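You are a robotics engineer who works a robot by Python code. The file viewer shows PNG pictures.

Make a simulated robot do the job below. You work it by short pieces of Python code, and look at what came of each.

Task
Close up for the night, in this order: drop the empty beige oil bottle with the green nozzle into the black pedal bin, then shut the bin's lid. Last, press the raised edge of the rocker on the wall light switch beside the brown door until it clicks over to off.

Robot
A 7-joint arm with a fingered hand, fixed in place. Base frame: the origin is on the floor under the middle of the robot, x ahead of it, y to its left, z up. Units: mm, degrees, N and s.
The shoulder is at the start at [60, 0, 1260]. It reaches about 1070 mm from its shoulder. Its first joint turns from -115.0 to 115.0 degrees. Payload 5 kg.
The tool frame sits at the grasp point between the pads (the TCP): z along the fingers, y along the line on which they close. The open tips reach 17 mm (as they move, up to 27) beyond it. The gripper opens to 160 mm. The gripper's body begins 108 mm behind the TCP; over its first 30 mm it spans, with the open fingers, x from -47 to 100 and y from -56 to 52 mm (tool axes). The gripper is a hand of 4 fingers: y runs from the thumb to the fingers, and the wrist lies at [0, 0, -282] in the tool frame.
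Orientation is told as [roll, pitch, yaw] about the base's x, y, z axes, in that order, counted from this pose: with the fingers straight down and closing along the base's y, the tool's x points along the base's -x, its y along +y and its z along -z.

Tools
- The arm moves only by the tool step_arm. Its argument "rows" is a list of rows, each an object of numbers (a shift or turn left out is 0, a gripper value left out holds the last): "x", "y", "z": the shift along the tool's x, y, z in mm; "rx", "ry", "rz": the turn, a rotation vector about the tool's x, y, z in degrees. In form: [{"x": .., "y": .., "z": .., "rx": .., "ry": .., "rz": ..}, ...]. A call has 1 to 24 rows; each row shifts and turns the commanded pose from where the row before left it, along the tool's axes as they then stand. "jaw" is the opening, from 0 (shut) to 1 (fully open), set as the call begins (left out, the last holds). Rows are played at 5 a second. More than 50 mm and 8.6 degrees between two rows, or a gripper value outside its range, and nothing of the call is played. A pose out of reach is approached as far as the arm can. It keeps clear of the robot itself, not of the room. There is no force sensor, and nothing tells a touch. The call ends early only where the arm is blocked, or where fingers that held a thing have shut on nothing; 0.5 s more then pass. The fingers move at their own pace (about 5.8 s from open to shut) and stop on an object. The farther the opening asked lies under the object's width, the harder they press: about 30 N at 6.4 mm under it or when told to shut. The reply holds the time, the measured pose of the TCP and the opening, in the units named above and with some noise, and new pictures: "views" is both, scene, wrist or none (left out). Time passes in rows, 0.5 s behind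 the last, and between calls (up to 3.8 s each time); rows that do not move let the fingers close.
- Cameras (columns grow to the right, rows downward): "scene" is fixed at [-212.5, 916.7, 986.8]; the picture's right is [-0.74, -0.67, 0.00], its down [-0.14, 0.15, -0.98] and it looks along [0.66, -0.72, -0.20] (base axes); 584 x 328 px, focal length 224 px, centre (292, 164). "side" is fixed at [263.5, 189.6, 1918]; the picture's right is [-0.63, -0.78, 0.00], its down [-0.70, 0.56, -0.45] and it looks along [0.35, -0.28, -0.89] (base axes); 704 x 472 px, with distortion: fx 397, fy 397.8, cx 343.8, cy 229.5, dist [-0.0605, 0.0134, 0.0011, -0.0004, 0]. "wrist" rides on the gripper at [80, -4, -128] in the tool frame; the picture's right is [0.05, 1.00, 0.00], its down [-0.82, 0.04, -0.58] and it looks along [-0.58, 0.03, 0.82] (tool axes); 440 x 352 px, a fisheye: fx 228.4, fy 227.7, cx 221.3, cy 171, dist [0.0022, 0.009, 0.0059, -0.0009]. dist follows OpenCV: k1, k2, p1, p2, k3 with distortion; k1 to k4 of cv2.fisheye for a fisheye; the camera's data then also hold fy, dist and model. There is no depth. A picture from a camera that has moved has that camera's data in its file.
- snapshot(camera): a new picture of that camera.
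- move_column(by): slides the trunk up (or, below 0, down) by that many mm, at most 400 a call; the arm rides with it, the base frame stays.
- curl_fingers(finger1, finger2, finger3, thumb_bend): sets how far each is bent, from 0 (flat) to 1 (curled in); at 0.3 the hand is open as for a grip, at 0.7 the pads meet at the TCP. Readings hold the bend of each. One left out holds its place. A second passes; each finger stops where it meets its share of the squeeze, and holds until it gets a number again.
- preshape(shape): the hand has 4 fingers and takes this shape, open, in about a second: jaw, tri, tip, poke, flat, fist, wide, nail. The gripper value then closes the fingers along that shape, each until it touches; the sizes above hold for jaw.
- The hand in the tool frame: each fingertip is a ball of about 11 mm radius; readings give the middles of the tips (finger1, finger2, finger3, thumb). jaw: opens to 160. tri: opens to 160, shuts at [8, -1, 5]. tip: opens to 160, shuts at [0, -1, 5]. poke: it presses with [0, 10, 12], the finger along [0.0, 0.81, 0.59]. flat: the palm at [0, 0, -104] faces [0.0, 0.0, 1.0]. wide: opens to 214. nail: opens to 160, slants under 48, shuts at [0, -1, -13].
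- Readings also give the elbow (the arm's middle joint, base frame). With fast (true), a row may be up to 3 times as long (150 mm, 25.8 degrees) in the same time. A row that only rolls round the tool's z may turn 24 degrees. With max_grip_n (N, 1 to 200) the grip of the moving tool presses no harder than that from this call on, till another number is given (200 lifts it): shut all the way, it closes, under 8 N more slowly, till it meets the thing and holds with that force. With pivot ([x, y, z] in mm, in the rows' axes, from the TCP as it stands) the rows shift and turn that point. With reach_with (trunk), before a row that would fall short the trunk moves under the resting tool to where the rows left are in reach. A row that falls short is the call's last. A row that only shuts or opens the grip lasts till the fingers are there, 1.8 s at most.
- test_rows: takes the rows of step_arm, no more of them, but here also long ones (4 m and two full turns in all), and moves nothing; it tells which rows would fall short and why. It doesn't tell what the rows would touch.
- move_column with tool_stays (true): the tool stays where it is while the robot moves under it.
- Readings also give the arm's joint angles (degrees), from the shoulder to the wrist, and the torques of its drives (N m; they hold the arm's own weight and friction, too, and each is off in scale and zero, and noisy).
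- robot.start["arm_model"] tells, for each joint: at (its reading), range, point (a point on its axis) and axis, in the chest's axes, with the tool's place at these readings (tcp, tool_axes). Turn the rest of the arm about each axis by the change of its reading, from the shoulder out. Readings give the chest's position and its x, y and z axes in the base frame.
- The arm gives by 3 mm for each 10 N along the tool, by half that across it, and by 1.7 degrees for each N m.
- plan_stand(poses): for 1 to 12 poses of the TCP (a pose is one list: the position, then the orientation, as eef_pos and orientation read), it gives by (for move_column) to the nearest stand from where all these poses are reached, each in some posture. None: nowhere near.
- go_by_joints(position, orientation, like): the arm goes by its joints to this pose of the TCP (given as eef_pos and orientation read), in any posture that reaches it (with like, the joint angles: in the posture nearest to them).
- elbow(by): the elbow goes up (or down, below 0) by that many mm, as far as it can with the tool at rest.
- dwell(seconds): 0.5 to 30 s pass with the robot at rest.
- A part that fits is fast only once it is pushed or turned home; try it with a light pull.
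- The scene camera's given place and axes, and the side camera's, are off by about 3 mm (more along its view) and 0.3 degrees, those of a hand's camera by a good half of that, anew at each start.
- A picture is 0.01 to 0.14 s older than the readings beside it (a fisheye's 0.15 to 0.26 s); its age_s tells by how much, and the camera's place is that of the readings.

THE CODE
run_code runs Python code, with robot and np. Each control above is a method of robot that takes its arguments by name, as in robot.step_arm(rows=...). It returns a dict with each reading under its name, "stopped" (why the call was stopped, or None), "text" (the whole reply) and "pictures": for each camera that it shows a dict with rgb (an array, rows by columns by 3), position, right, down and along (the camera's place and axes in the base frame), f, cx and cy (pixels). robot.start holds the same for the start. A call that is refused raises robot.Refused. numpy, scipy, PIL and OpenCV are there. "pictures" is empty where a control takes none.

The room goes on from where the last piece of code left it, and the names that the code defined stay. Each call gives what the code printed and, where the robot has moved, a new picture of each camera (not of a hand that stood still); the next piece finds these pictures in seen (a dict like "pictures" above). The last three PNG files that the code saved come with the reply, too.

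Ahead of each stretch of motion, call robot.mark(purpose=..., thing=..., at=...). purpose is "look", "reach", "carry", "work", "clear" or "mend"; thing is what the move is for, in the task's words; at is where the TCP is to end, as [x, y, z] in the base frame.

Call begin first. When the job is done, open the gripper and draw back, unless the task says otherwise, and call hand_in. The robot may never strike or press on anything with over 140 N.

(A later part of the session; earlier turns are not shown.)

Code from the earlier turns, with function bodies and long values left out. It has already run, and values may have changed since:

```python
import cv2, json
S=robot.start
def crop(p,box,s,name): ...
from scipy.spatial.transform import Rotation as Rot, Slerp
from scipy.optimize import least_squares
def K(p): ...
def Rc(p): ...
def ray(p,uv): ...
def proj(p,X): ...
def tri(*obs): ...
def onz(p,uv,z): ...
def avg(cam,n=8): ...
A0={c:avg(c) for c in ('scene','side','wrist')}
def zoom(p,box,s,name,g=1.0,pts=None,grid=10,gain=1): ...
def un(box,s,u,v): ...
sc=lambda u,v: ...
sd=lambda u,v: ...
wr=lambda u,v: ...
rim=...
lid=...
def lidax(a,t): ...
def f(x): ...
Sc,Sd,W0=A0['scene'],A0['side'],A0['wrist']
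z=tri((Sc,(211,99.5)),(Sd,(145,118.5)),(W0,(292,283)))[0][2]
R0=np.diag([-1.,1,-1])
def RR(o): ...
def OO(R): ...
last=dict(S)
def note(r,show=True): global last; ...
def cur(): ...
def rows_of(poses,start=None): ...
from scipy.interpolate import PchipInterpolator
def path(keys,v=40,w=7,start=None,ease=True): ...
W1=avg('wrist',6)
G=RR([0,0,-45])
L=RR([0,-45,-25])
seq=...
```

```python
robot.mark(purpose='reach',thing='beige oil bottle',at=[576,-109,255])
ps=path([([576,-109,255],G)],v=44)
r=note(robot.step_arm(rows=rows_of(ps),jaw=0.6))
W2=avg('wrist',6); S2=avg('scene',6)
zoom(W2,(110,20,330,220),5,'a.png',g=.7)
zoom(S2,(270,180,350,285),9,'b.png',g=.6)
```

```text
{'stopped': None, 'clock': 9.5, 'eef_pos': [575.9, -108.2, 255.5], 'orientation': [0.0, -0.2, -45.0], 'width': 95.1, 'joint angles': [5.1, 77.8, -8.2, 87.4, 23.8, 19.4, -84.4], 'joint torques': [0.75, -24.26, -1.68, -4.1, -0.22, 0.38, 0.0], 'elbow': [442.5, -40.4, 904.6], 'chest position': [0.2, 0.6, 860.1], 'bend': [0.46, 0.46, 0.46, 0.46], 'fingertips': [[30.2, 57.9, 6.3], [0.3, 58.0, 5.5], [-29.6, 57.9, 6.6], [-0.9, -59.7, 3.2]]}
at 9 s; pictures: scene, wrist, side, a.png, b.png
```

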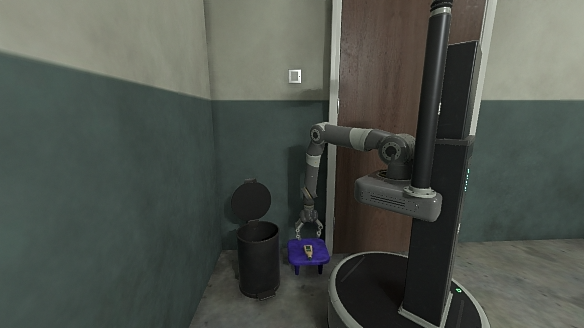

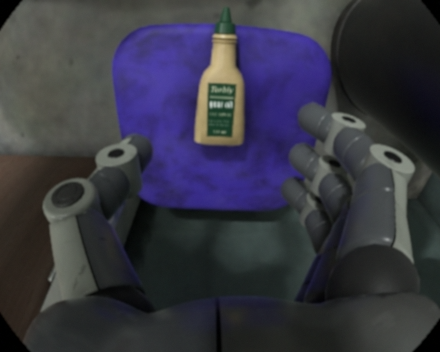

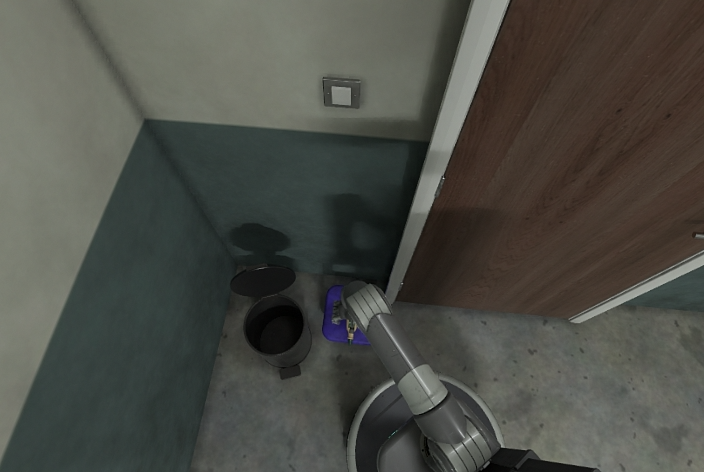

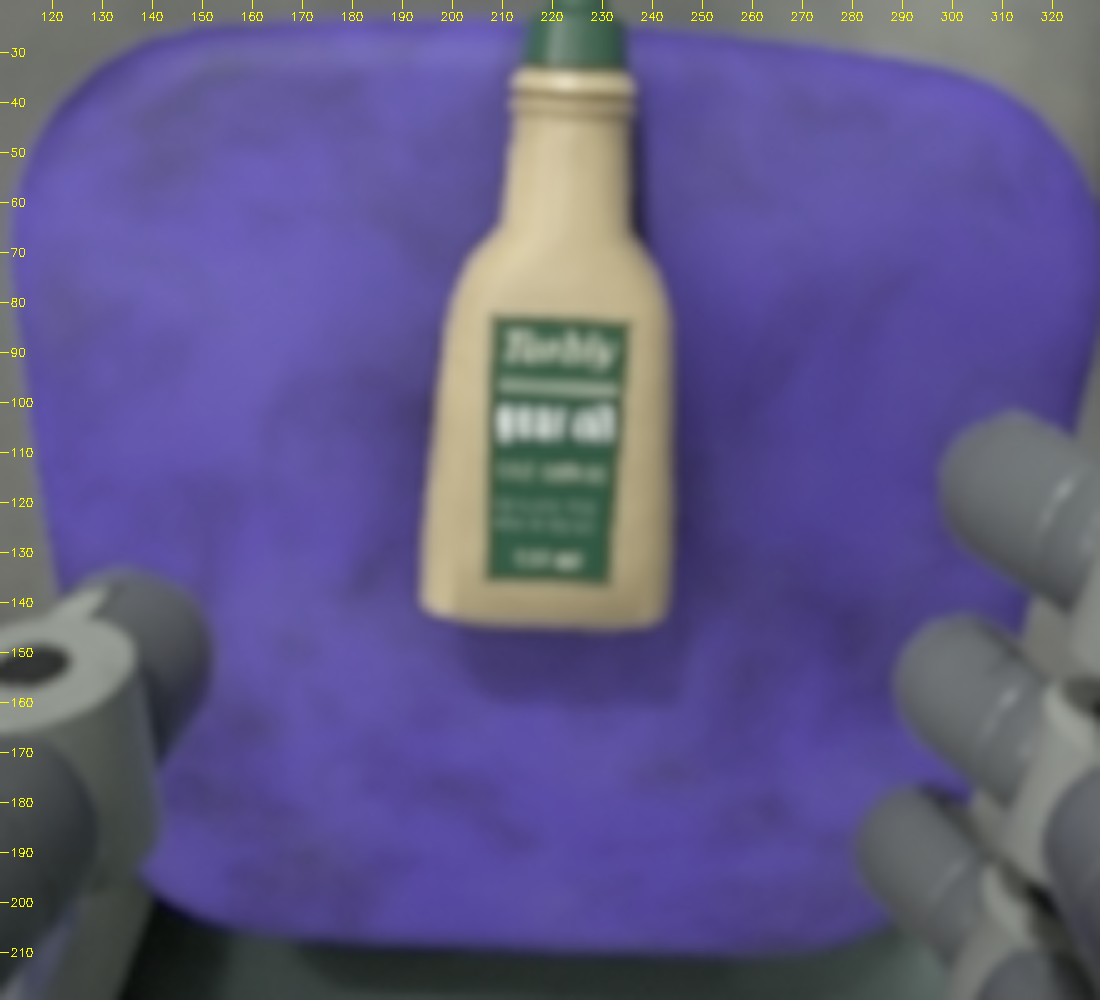

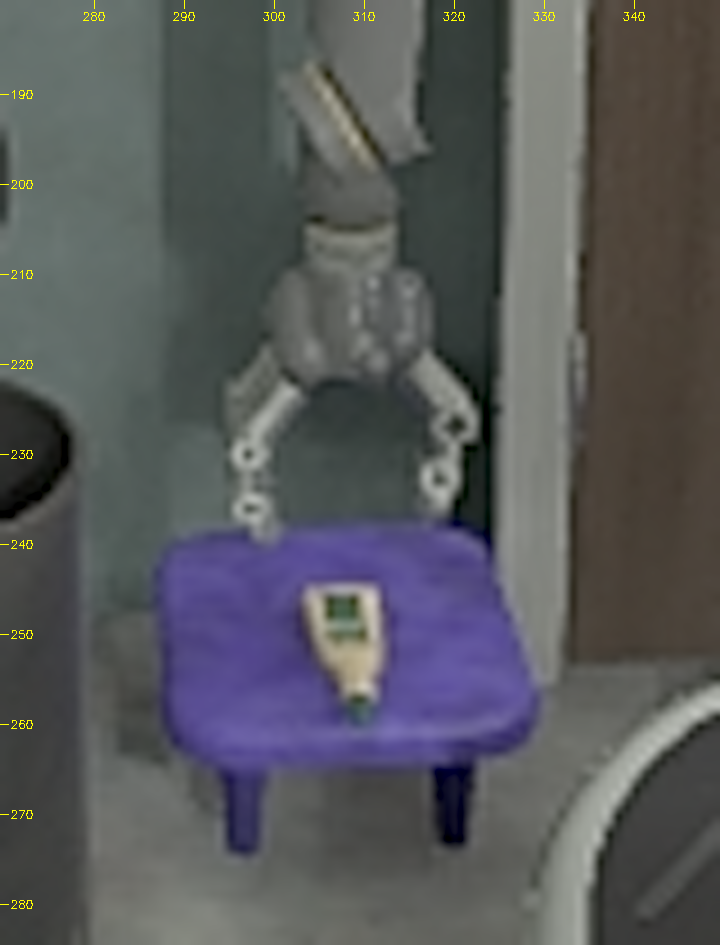

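```python
w2=lambda u,v:(W2,un((110,20),5,u,v)); w1=lambda u,v:(W1,un((170,20),5,u,v)); s2=lambda u,v:(Sc,un((270,180),9,u,v))
pts={
'TL':[(Sc,(288.2,69.2)),(Sd,(322.3,79)),(W0,(175.8,288))],
'TR':[(Sc,(300.7,69.2)),(Sd,(360,81.7)),(W0,(139.5,271))],
'BL':[(Sc,(288.2,82.5)),(Sd,(324,105)),(W0,(180.7,252.3))],
'BR':[(Sc,(300.7,82.5)),(Sd,(358.8,108)),(W0,(148,232.7))],
'screwR':[(Sc,(299,76)),(Sd,(354.6,95)),(W0,(148,253.8))],
'paint':[(Sc,(211,99.5)),(Sd,(145,118.5)),(W0,(292,283))],
'pedL':[sc(352,946),sd(400,777),wr(840,352),w1(718,266)],
'pedR':[sc(458,911),sd(516,747),wr(760,303),w1(643,214)],
'text':[w2(556,423),s2(346,625),sd(821,437),w1(305,214)],
'labelbot':[w2(547,582),s2(341,593),sd(826,386),w1(270,245)],
'labeltop':[w2(561,319),s2(348,643),sd(818,467),w1(326,195)],
'neck':[w2(575,70),s2(358,697),sd(812,534),w1(374,155)],
'tip':[(W2,(226,8)),s2(361,722),sd(808,570),w1(397,136)],
}
def adj(p,x):
    q=dict(p); R=Rc(p); q['position']=p['position']+R.T@x[:3]; R2=Rot.from_rotvec(x[3:6],degrees=True).as_matrix()@R
    q['right'],q['down'],q['along']=R2; return q
def ba(pts,wl,extra=None):
    names=list(pts); X0=np.array([tri(*pts[n])[0] for n in names]); nc=18+6*len(wl)
    def cams(x):
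        d={id(Sc):adj(Sc,x[:6]),id(Sd):adj(Sd,x[6:12])}
        for i,w in enumerate(wl): d[id(w)]=adj(w,x[12:18]+x[18+6*i:24+6*i])
        return d
    sig=np.r_[[3,3,5,.3,.3,.3]*2,[1.8,1.8,2.5,.18,.18,.18],[.7,.7,.7,.1,.1,.1]*len(wl)]
    def f(x):
        c=cams(x); X=x[nc:].reshape(-1,3); o=list(x[:nc]/sig)
        for n,Y in zip(names,X):
            for p,uv in pts[n]: o+=list((proj(c[id(p)],Y)[0]-uv)/.5)
        if extra: o+=extra(c,dict(zip(names,X)))
        return np.array(o)
    r=least_squares(f,np.r_[np.zeros(nc),X0.ravel()],loss='soft_l1')
    cov=np.sqrt(np.diag(np.linalg.inv(r.jac.T@r.jac)))
    for n,Y,s in zip(names,r.x[nc:].reshape(-1,3),cov[nc:].reshape(-1,3)): print(n,Y,s)
    print(np.round(r.x[:18],2).tolist(),np.sqrt(np.mean(r.fun**2)))
    return cams(r.x),r.x,dict(zip(names,r.x[nc:].reshape(-1,3)))
C,xb,XB=ba(pts,[W0,W1,W2])
cW2,cSc,cSd=C[id(W2)],C[id(Sc)],C[id(Sd)]
# stool outline
def outline(p,box):
    im=p['fl']; m=((im[...,2]-im[...,1])/(im.sum(2)+10)>0.17).astype(np.uint8); mm=np.zeros_like(m); x0,y0,x1,y1=box; mm[y0:y1,x0:x1]=m[y0:y1,x0:x1]
    cs=cv2.findContours(mm,cv2.RETR_EXTERNAL,cv2.CHAIN_APPROX_NONE)[0]; return max(cs,key=len)[:,0,:]
e1=np.array([1,-1,0])/2**.5;e2=np.array([1,1,0])/2**.5
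for z in (125,135,145):
  for nm,p,box in (('w2',cW2,(100,15,340,215)),('w1',C[id(W1)],(170,20,270,115)),('sd',cSd,(310,275,395,355)),('sc',cSc,(280,230,335,265))):
    Q=np.array([onz(p,uv,z) for uv in outline(p,box)]); print(z,nm,np.array([(Q@e1).min(),(Q@e1).max(),(Q@e2).min(),(Q@e2).max()]))
for uv in [(420,605),(668,615),(447,310),(673,320),(545,630)]:
    X=onz(cW2,w2(*uv)[1],160);print(X,X@e1,X@e2)
p,R=cur(); tips=p+np.array(last['fingertips'])@R.T
zoom(dict(cSc,fl=S2['fl']),(285,215,335,270),16,'b.png',g=.6,pts=tips)
zoom(cW2,(110,20,340,220),4,'a.png',g=.7,pts=tips)
```

```text
TL [ 837.9 -212.4 1283. ] [4.6 2.5 3.8]
TR [ 775.3 -266.5 1288. ] [4.5 2.8 3.9]
BL [ 837.6 -212.1 1202.3] [4.5 2.5 4.4]
BR [ 776.2 -269.  1205.2] [4.  2.7 4.4]
screwR [ 784.4 -261.5 1246.1] [4.2 2.6 4.1]
paint [1192.6  143.3 1099.6] [5.4 3.1 4.6]
pedL [592.3 281.2  42.4] [3.1 2.8 6.3]
pedR [556.8 201.7  40.6] [2.9 2.7 6.2]
text [ 573.6 -106.7  162.2] [2.3 2.5 6.1]
labelbot [ 599.1 -132.2  163.2] [2.5 2.7 5.6]
labeltop [558.2 -91.4 161.7] [2.2 2.3 6.2]
neck [523.5 -56.7 153.3] [2.1 2.2 5.6]
tip [505.5 -38.7 152.2] [2.1 2.2 5.1]
[0.83, 0.27, -0.81, 0.15, -0.29, -0.16, 0.58, -0.48, -0.13, -0.12, -0.05, 0.11, 0.11, 1.46, 2.05, 0.17, -0.11, -0.09] 0.4253467085531271
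125 w2 [399.8 669.3 199.  461.3]
125 w1 [399.5 663.9 199.5 461.3]
125 sd [397.4 665.2 196.4 463.4]
125 sc [378.9 674.6 194.6 461.4]
135 w2 [400.1 659.2 204.  456.1]
135 w1 [399.7 661.4 199.6 458.6]
135 sd [395.5 661.8 197.1 462.6]
135 sc [365.2 657.5 198.1 461.8]
145 w2 [400.4 649.  208.9 450.9]
145 w1 [400.  658.8 199.7 455.9]
145 sd [393.6 658.4 197.8 461.8]
145 sc [351.5 640.4 201.6 462.3]
[ 585.4 -157.8  160. ] 525.5582562748282 302.3557392295962
[ 624.1 -118.7  160. ] 525.3002800626055 357.36886613528395
[ 542.  -106.9  160. ] 458.8178916119009 307.68961085707235
[573.2 -75.3 160. ] 458.56241586270505 352.06384815176386
[ 608.8 -141.7  160. ] 530.6397022046632 330.28779439733523
at 9 s; pictures: b.png, a.png
```

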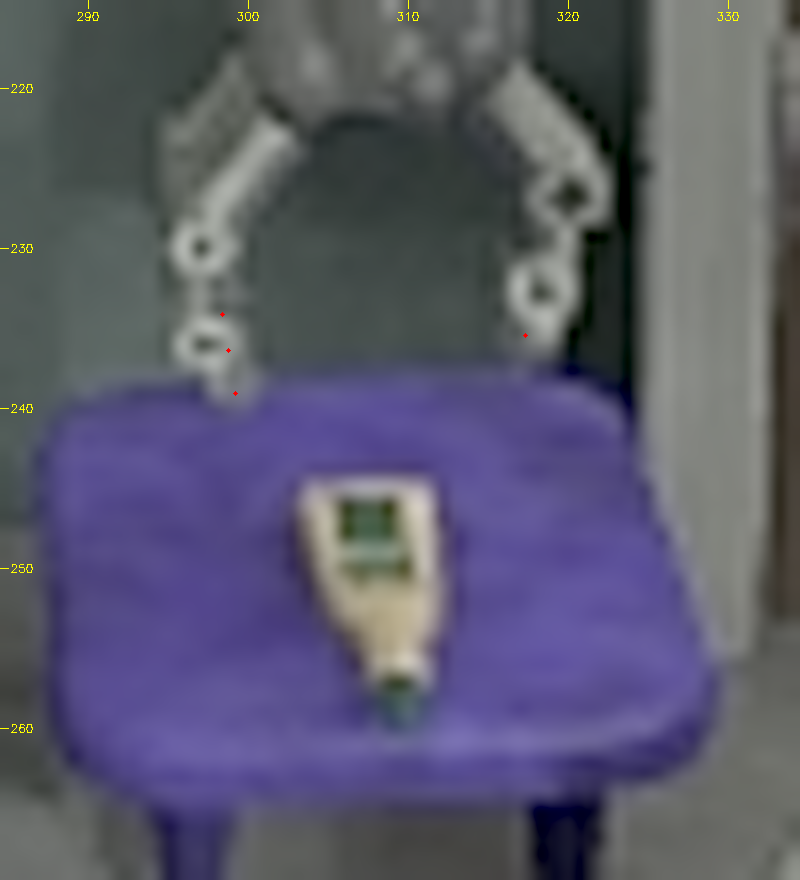

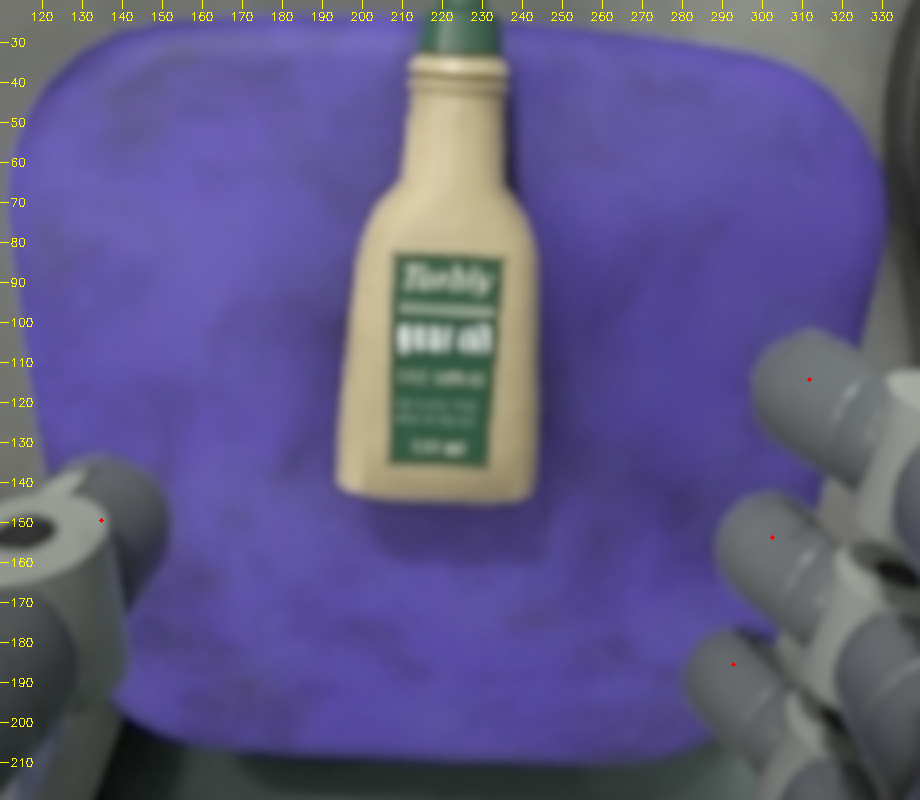

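```python
robot.mark(purpose='reach',thing='beige oil bottle',at=[579,-111,158])
cmd=(np.array([576,-109,255.]),G)
ps=path([([579,-111,180],G)],v=30)
r=note(robot.step_arm(rows=rows_of(ps),jaw=0.47))
W3=avg('wrist',6); S3=avg('scene',6)
zoom(W3,(140,0,320,200),5,'a.png',g=.7)
zoom(S3,(285,215,335,270),16,'b.png',g=.6)
# plane-sweep of the label between the two hand pictures
from scipy.ndimage import map_coordinates
def samp(p,X):
    uv=proj(p,X); return map_coordinates(p['fl'].mean(2),[uv[:,1],uv[:,0]],order=1)
a,b=np.meshgrid(np.linspace(453,523,90),np.linspace(313,347,50)); 
UV=proj(W2,a.ravel()[:,None]*e1+b.ravel()[:,None]*e2+[0,0,163]); D=np.array([ray(W2,uv)[1] for uv in UV]); I2=map_coordinates(W2['fl'].mean(2),[UV[:,1],UV[:,0]],order=1)
def f(x,fix=False):
    X=W2['position']+D*((x[0]-W2['position'][2])/D[:,2])[:,None]+(0 if fix else x[1]*e1)+x[2]*e2
    I=samp(W3,X); return (I-I.mean())/I.std()-(I2-I2.mean())/I2.std()
for fix in (False,True):
    r=least_squares(f,[163,0.1,0.1],args=(fix,),diff_step=None);print(r.x,np.sqrt(np.mean(r.fun**2)))
print(W2['position'],W3['position'])
```

```text
{'stopped': None, 'clock': 10.9, 'eef_pos': [579.9, -108.9, 180.3], 'orientation': [-0.1, -0.1, -45.0], 'width': 74.1, 'joint angles': [5.8, 89.0, -7.9, 75.8, 22.9, 19.7, -82.8], 'joint torques': [1.51, -25.36, -1.13, -4.07, 0.0, 0.25, -0.05], 'elbow': [444.5, -44.9, 826.3], 'chest position': [0.2, 0.6, 860.2], 'bend': [0.51, 0.51, 0.51, 0.52], 'fingertips': [[29.3, 47.8, 5.5], [-0.3, 48.5, 5.7], [-29.0, 48.0, 5.5], [-0.2, -48.5, 3.7]]}
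[163.8   0.9  -0.2] 0.2273281614290587
code9:17: RuntimeWarning: invalid value encountered in divide
  I=samp(W3,X); return (I-I.mean())/I.std()-(I2-I2.mean())/I2.std()
[169.5   0.1  -0.2] 0.25397762172265587
[516.8 -54.8 384. ] [520.5 -57.5 310. ]
at 11 s; pictures: scene, wrist, side, a.png, b.png
```

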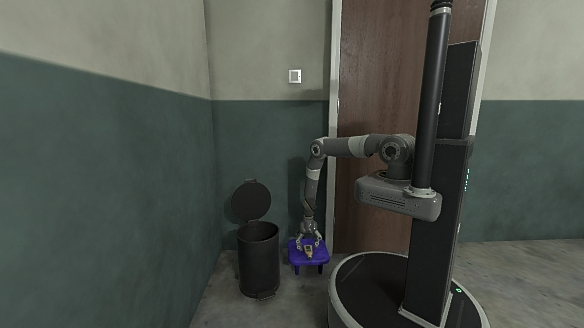

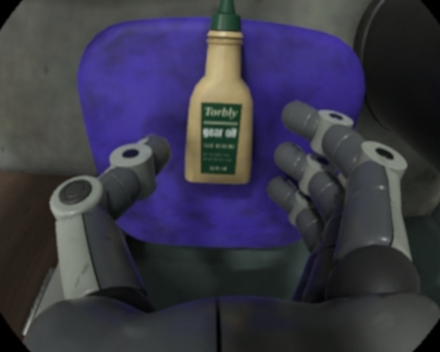

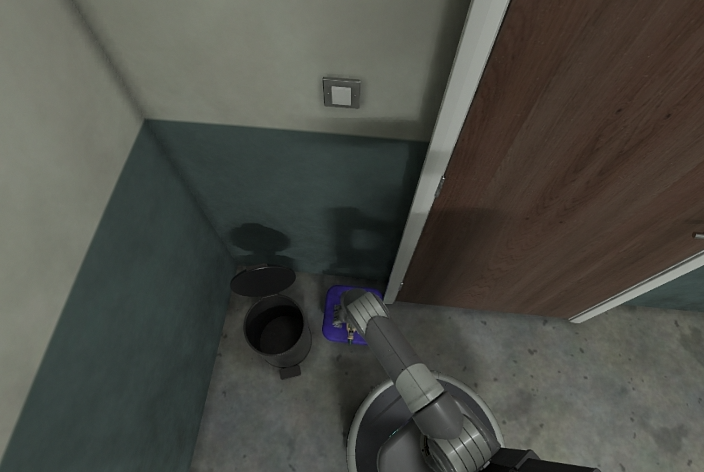

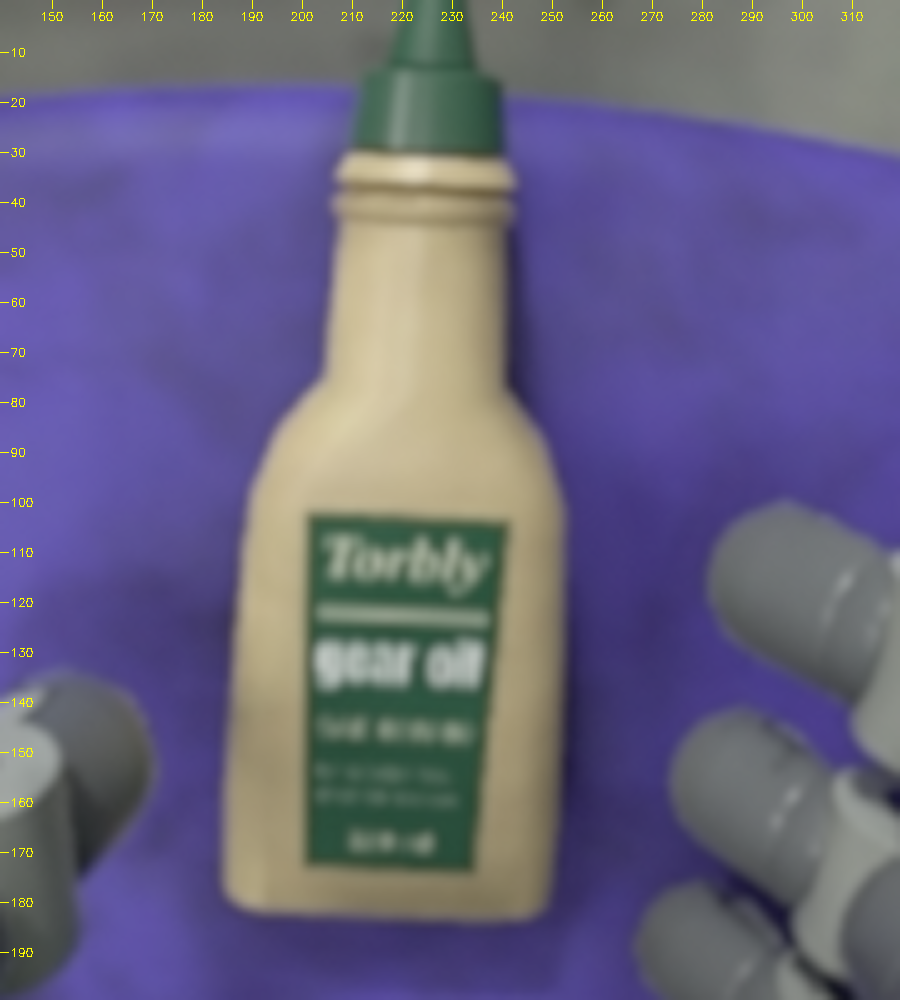

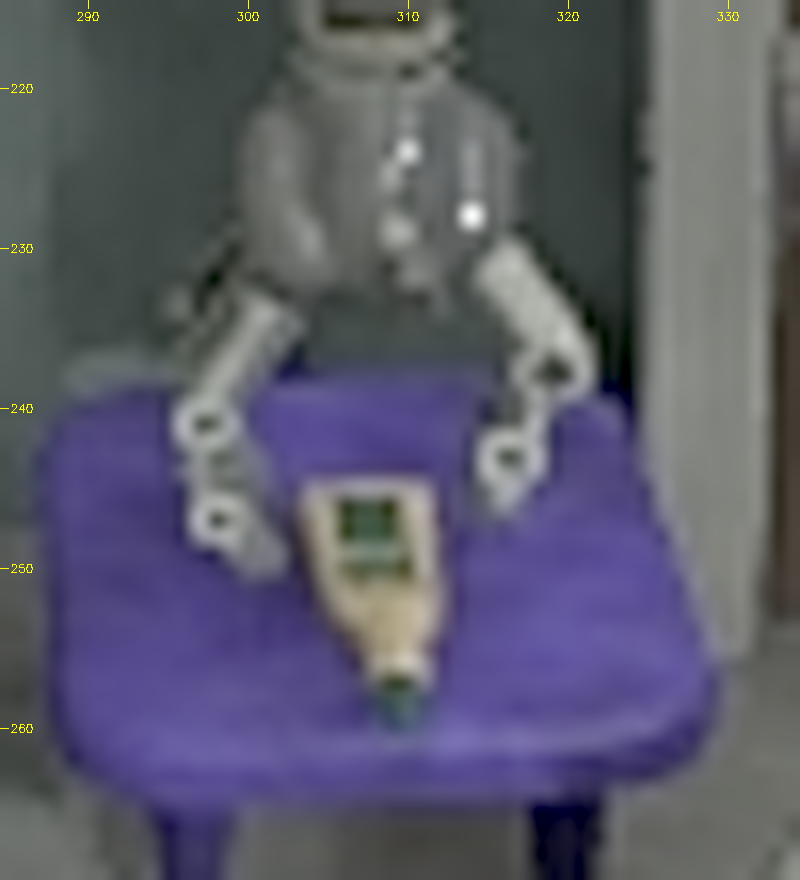

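```python
from scipy.ndimage import gaussian_filter
def hp(p,s): 
    g=np.log(p['fl'][...,2]+5); return gaussian_filter(g,.8*s)-gaussian_filter(g,4*s)
H2,H3=hp(W2,1),hp(W3,1.38)
for (a0,a1,b0,b1) in [(420,480,230,290),(420,470,372,430),(570,630,280,360)]:
    a,b=np.meshgrid(np.linspace(a0,a1,60),np.linspace(b0,b1,60)); XY=a.ravel()[:,None]*e1+b.ravel()[:,None]*e2
    zs=np.arange(110,155,1.); cs=[]
    for z in zs:
        X=XY+[0,0,z]; u2=proj(W2,X);u3=proj(W3,X+.9*e1-.2*e2)
        cs.append(np.corrcoef(map_coordinates(H2,[u2[:,1],u2[:,0]],order=1),map_coordinates(H3,[u3[:,1],u3[:,0]],order=1))[0,1])
    print(zs[np.argmax(cs)],max(cs))
for uv in [(222,880),(555,895),(247,515),(566,525),(388,917)]:
    X=onz(W3,un((140,0),5,*uv),152);print(X,X@e1,X@e2)
```

```text
134.0 0.9741282694468332
112.0 0.5935856243897292
135.0 0.9117249098541553
[ 585.3 -160.   152. ] 527.0578744003287 300.73566308735997
[ 626.5 -119.1  152. ] 527.2011745264012 358.7811997003415
[ 542.8 -109.4  152. ] 461.1515039629027 306.42229466829923
[574.7 -76.2 152. ] 460.2890770602181 352.5009215510372
[ 610.6 -144.   152. ] 533.600012574497 329.8829289128577
at 11 s; pictures: none, as the robot has not moved
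```

```python
robot.mark(purpose='reach',thing='beige oil bottle',at=[579,-111,155])
r=note(robot.step_arm(rows=[{'z':12,'y':-.5},{'z':9,'y':-.5},{'z':4}]))
r=note(robot.step_arm(rows=[{}],jaw=0,max_grip_n=15))
```

```text
{'stopped': None, 'clock': 11.8, 'eef_pos': [578.2, -111.4, 153.8], 'orientation': [-0.1, -0.1, -45.0], 'width': 74.4, 'joint angles': [5.6, 93.0, -8.6, 71.5, 24.2, 20.4, -83.5], 'joint torques': [1.34, -25.36, -1.23, -3.96, -0.24, 0.26, 0.01], 'elbow': [440.9, -42.3, 799.5], 'chest position': [0.1, 0.6, 859.3], 'bend': [0.51, 0.51, 0.51, 0.51], 'fingertips': [[29.3, 47.8, 5.5], [-0.3, 48.5, 5.7], [-29.0, 48.0, 5.5], [0.1, -50.3, 3.6]]}
{'stopped': None, 'clock': 13.7, 'eef_pos': [578.2, -111.4, 153.5], 'orientation': [0.0, -0.1, -45.0], 'width': 44.9, 'joint angles': [5.6, 93.0, -8.6, 71.6, 24.2, 20.3, -83.5], 'joint torques': [0.98, -24.75, -1.36, -4.31, -0.12, 0.31, -0.02], 'elbow': [440.9, -42.3, 799.5], 'chest position': [0.2, 0.6, 859.2], 'bend': [0.6, 0.59, 0.59, 0.59], 'fingertips': [[29.7, 31.0, 5.9], [0.2, 32.5, 6.0], [-30.0, 33.0, 5.1], [0.4, -34.7, 4.1]]}
at 14 s; pictures: scene, wrist, side
```

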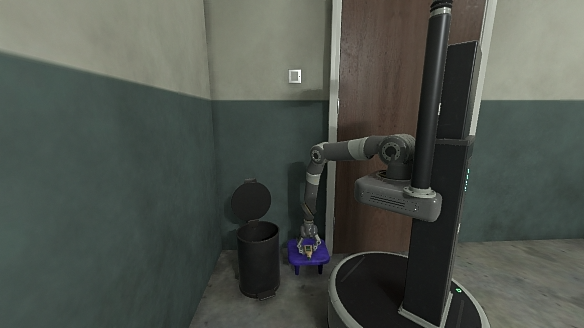

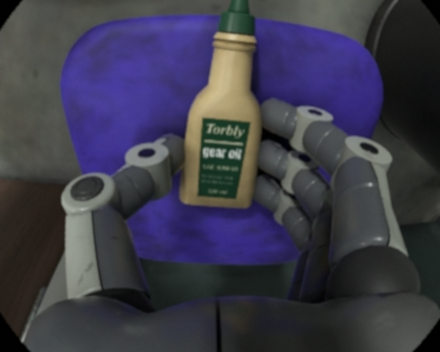

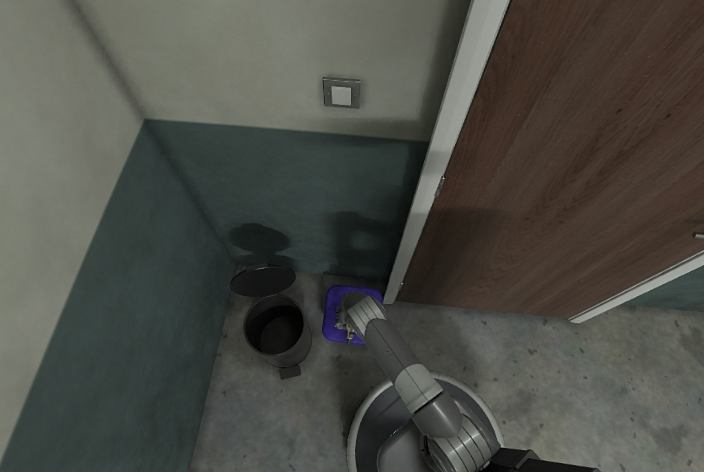

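```python
def f(x): return [np.linalg.norm(onz(C[id(p)],uv,x[2])[:2]-x[:2])-x[3] for p,uv in rim]
r=least_squares(f,[720,180,360,120]);print('rim',r.x,r.fun); BIN=r.x
u=np.array([np.cos(np.radians(-25)),np.sin(np.radians(-25)),0]); h=np.array([-u[1],u[0],0]); ez=np.array([0,0,1.])
B=RR([0,0,-25]); T=np.r_[BIN[:2],0]+15*u
robot.mark(purpose='carry',thing='beige oil bottle',at=(T+[0,0,410]).tolist())
p0,Q0=cur()
ps=[(p0+[0,0,6],Q0),(p0+[0,0,18],Q0)]
ps+=path([([583,-105,320],RR([0,0,-40])),([620,-45,415],RR([0,0,-35])),(T+[0,0,410],B)],v=38,start=ps[-1])
print(len(ps))
r=note(robot.step_arm(rows=rows_of(ps)))
W4=avg('wrist',6)
th=np.linspace(0,2*np.pi,60); ring=np.c_[BIN[0]+BIN[3]*np.cos(th),BIN[1]+BIN[3]*np.sin(th),BIN[2]+0*th]
zoom(W4,(0,0,440,352),2,'a.png',g=.6,pts=ring,grid=20)
```

```text
rim [728.9 169.2 347.1 122. ] [-2.9 -0.8  7.1  6.8 -4.3 -1.7  7.3  3.6 -0.3  1.2  2.3  2.1 -0.5 -1.5 -3.3 -1.8  1.1  3.7 -1.1 -5.1 -2.1 -3.7 -6. ]
18
{'stopped': None, 'clock': 17.9, 'eef_pos': [744.8, 159.7, 412.2], 'orientation': [0.3, 0.2, -25.1], 'width': 44.5, 'joint angles': [-20.6, 75.4, -15.4, 57.5, 4.8, 57.6, -77.2], 'joint torques': [1.49, -29.44, -2.19, -7.9, 0.04, 0.26, -0.03], 'elbow': [420.0, 126.7, 920.0], 'chest position': [0.2, 0.7, 859.8], 'bend': [0.6, 0.59, 0.59, 0.59], 'fingertips': [[29.7, 31.0, 5.9], [0.2, 32.5, 6.0], [-30.0, 33.0, 5.1], [0.4, -34.7, 4.1]]}
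at 18 s; pictures: scene, wrist, side, a.png
```

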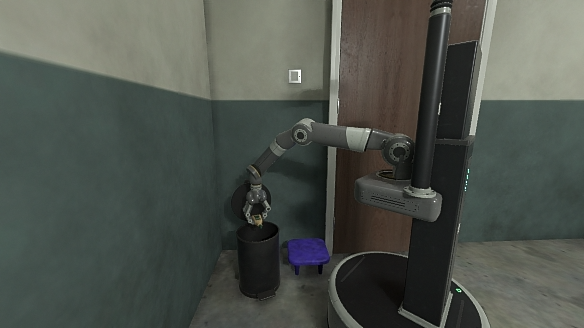

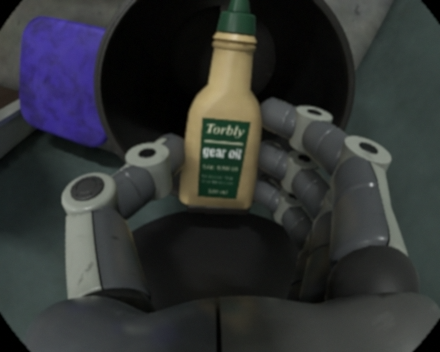

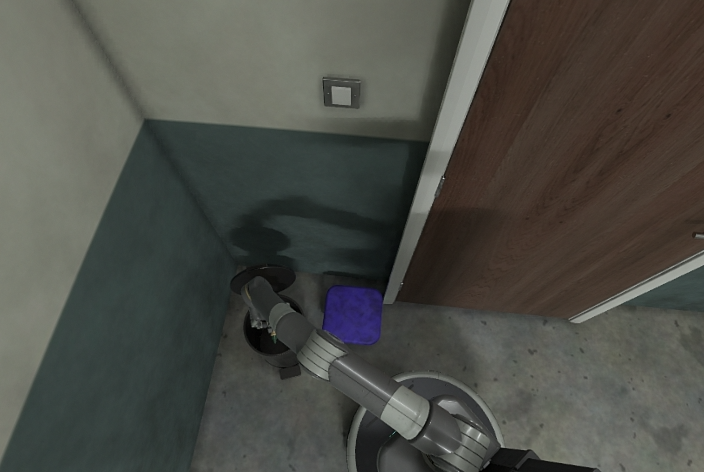

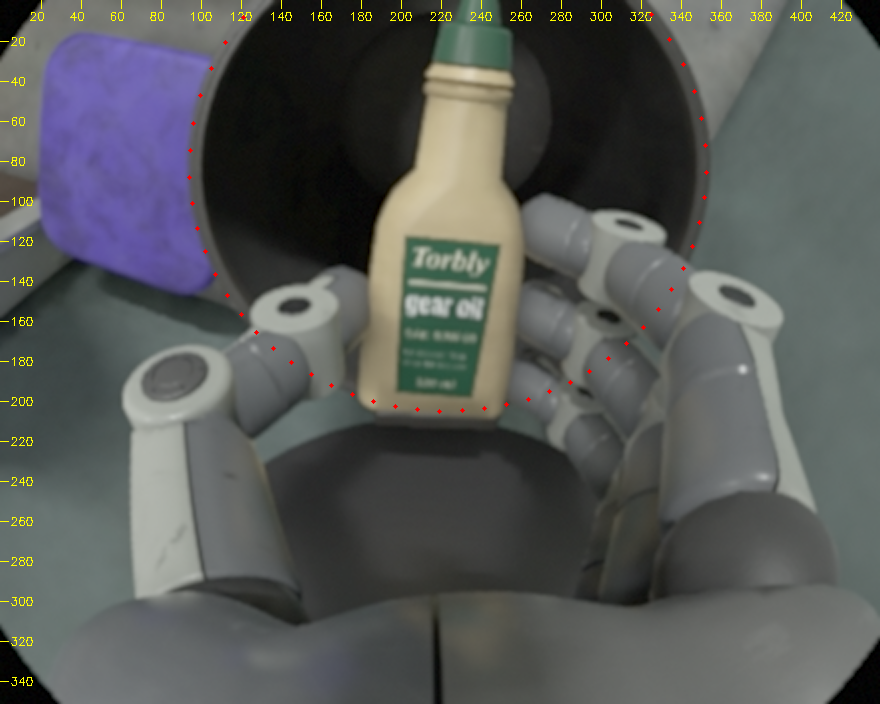

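```python
T2=np.array([745,161.5,325])
robot.mark(purpose='carry',thing='beige oil bottle',at=T2.tolist())
r=note(robot.step_arm(rows=rows_of(path([(T2,B)],v=30))))
robot.mark(purpose='clear',thing='beige oil bottle',at=T2.tolist())
r=note(robot.step_arm(rows=[{}],jaw=0.44))
W5=avg('wrist',6)
zoom(W5,(0,0,440,352),2,'a.png',g=.6,pts=ring,grid=20)
```

```text
{'stopped': None, 'clock': 19.4, 'eef_pos': [741.3, 162.5, 322.4], 'orientation': [0.0, 0.0, -25.1], 'width': 44.5, 'joint angles': [-20.3, 87.8, -16.3, 46.7, 7.3, 55.7, -75.4], 'joint torques': [0.88, -29.24, -2.18, -7.54, 0.02, 0.28, 0.01], 'elbow': [429.7, 122.3, 841.9], 'chest position': [-0.8, 0.2, 864.5], 'bend': [0.6, 0.59, 0.59, 0.59], 'fingertips': [[29.7, 31.0, 5.9], [0.2, 32.5, 6.0], [-30.0, 33.0, 5.1], [0.4, -34.7, 4.1]]}
{'stopped': None, 'clock': 20.7, 'eef_pos': [741.3, 162.6, 322.8], 'orientation': [0.0, 0.0, -25.1], 'width': 69.0, 'joint angles': [-20.3, 87.7, -16.3, 46.9, 7.3, 55.7, -75.4], 'joint torques': [0.96, -28.87, -2.48, -7.74, -0.13, 0.3, -0.01], 'elbow': [429.2, 124.3, 843.4], 'chest position': [-0.7, 0.2, 864.5], 'bend': [0.53, 0.53, 0.53, 0.53], 'fingertips': [[29.5, 45.0, 7.0], [-0.2, 44.6, 6.2], [-29.4, 44.5, 5.4], [0.1, -46.7, 4.0]]}
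at 21 s; pictures: scene, wrist, side, a.png
```

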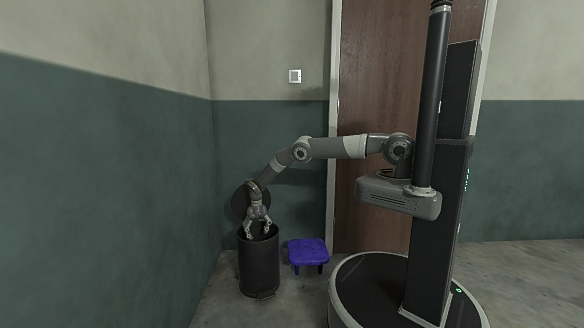

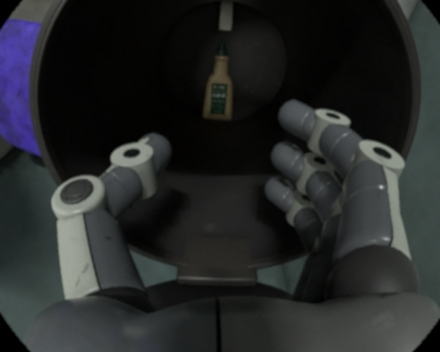

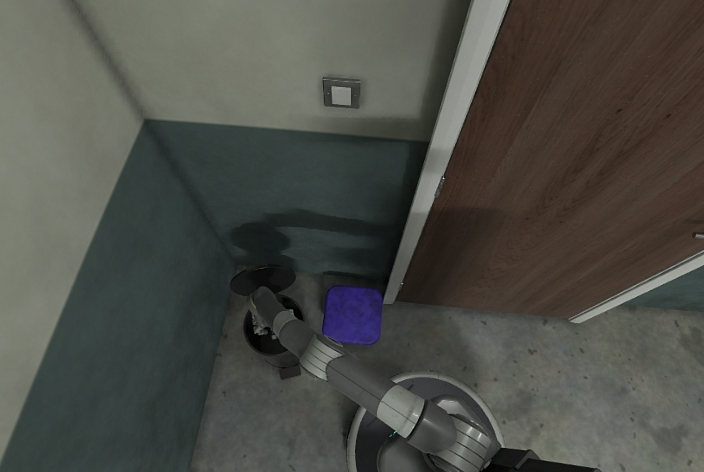

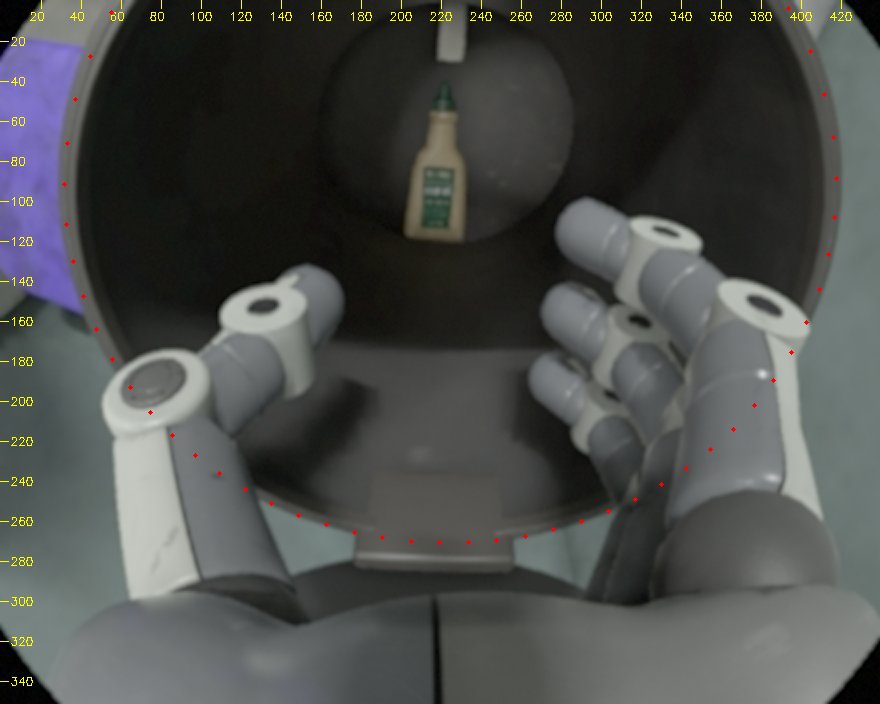

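```python
lid2=[(C[id(p)],uv) for p,uv in lid+[w1(470,670),w1(520,622),w1(620,655),w1(700,735),w1(735,800),w1(520,775),w1(640,875)]]
lid2+=[(W4,un((0,0),2,*q)) for q in [(270,470),(320,435),(550,442),(590,480)]]
def f(x):
    n=lidax(x[3],x[4])[3]; out=[]
    for p,uv in lid2:
        o,d=ray(p,uv); X=o+d*((x[:3]-o)@n)/(d@n); e=X-x[:3]; e=e*(1-x[5]/np.linalg.norm(e)); 
        tn=np.cross(n,X-x[:3]); w=np.cross(tn,d); w/=np.linalg.norm(w)
        out.append(e@w)
    return out
r=least_squares(f,[845,120,490,-.4,.1,120]);print('lid',r.x[:3],np.degrees(r.x[3:5]),r.x[5],r.fun); LID=r.x
c0=np.r_[BIN[:2],0]; bc=lambda X:np.array([(X-c0)@u,(X-c0)@h,X[2]])
print('lid c',bc(LID[:3]))
cc=lambda o:(C[id(o[0])],o[1])
for n,o in [('tabL',[cc(sc(245,100)),cc(sd(168,104)),cc(w1(712,932))]),('tabR',[cc(sc(320,94)),cc(sd(310,84)),cc(w1(622,890))]),
  ('hL',[cc(sc(268,398)),cc(sd(280,288)),(W5,(256,285))]),('hR',[cc(sc(342,386)),cc(sd(378,262)),(W5,(177,283))])]:
    X,e=tri(*o);print(n,bc(X),e)
zoom(Sd,(225,255,300,305),14,'a.png',g=.6)
zoom(Sc,(225,172,280,232),14,'b.png',g=.6)
```

```text
lid [849.7 111.  476.5] [-25.6   5. ] 124.13626620308112 [ 1.7  4.4  3.2  0.7  1.4 -1.5 -0.3  1.4 -2.   1.7  0.4  0.2  2.8  3.7 -1.2 -1.1 -2.5 -3.9 -5.9 -5.2  3.5 -3.   2.1 -4.8 -3.2  2.9  1.1  2.3  0.6  6.7  1.6
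 -5.5  3.2 -1.2 -4.2  0.9  2.8 -4.4]
lid c [134.   -1.7 476.5]
tabL [149.2  36.4 616.8] [4.7, 8.0, 5.6]
tabR [147.2 -37.3 614.3] [5.5, 3.3, 3.7]
hL [112.9  31.7 361.7] [4.0, 0.5, 4.0]
hR [116.5 -35.6 359.3] [4.6, 0.7, 4.8]
at 21 s; pictures: a.png, b.png
```

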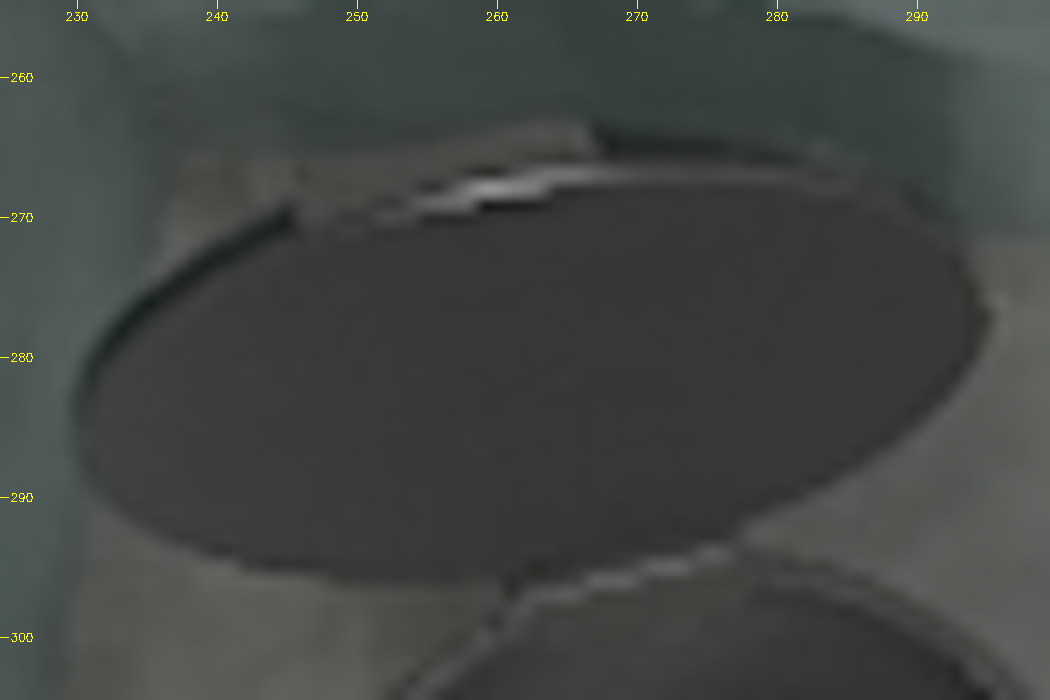

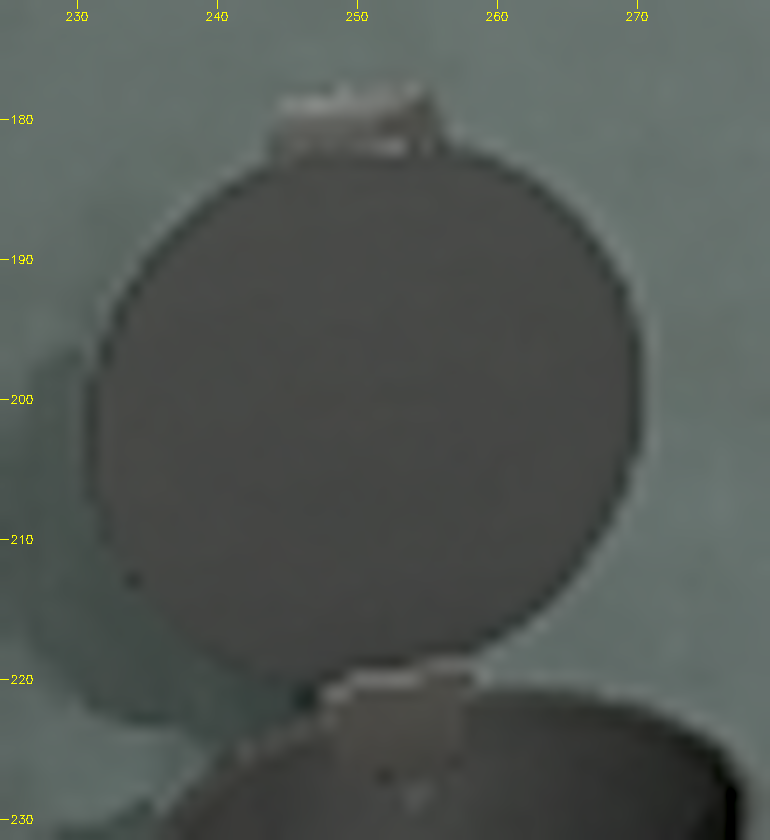

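```python
P3=lambda s,y,z:c0+s*u+y*h+z*ez
TT=lambda t:RR([0,-t,-25])
keys=[(P3(14,0,410),TT(3)),(P3(45,-20,600),TT(25)),(P3(110,-42,680),TT(36)),(P3(193,-55,678),TT(40)),(P3(224,-55,621),TT(40))]
ps=path(keys,v=34); rows=rows_of(ps); print(len(rows))
t=robot.test_rows(rows=rows)['text'];print(t)
if t.startswith('every row'):
    robot.mark(purpose='reach',thing="bin's lid",at=keys[-1][0].tolist())
    r=note(robot.step_arm(rows=rows))
    W6=avg('wrist',4);S6=avg('scene',4);D6=avg('side',4)
    zoom(W6,(0,0,440,352),2,'a.png',g=.6,pts=[P3(150,37,616),P3(150,-37,616)],grid=20)
    zoom(S6,(215,140,310,250),8,'b.png',g=.6)
    zoom(D6,(215,230,340,380),6,'c.png',g=.6)
```

```text
18
every row is in reach
fingertips at the last pose, as now bent (base frame): [[914.0, 76.0, 597.0], [935.0, 67.0, 618.0], [956.0, 57.0, 637.0], [895.0, -16.0, 619.0]]
{'stopped': None, 'clock': 24.8, 'eef_pos': [913.6, 29.7, 623.5], 'orientation': [-0.4, -39.9, -24.6], 'width': 69.5, 'joint angles': [-26.9, 63.9, -34.8, 65.8, 4.1, 27.4, -62.4], 'joint torques': [0.74, -28.25, -6.88, -8.23, -0.34, -0.64, 0.03], 'elbow': [391.3, 142.6, 1006.0], 'chest position': [-0.8, 0.2, 864.8], 'bend': [0.52, 0.53, 0.53, 0.53], 'fingertips': [[30.3, 45.5, 6.8], [-0.2, 44.6, 6.2], [-29.4, 44.5, 5.4], [0.1, -46.7, 4.0]]}
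at 25 s; pictures: scene, wrist, side, a.png, b.png, c.png
```

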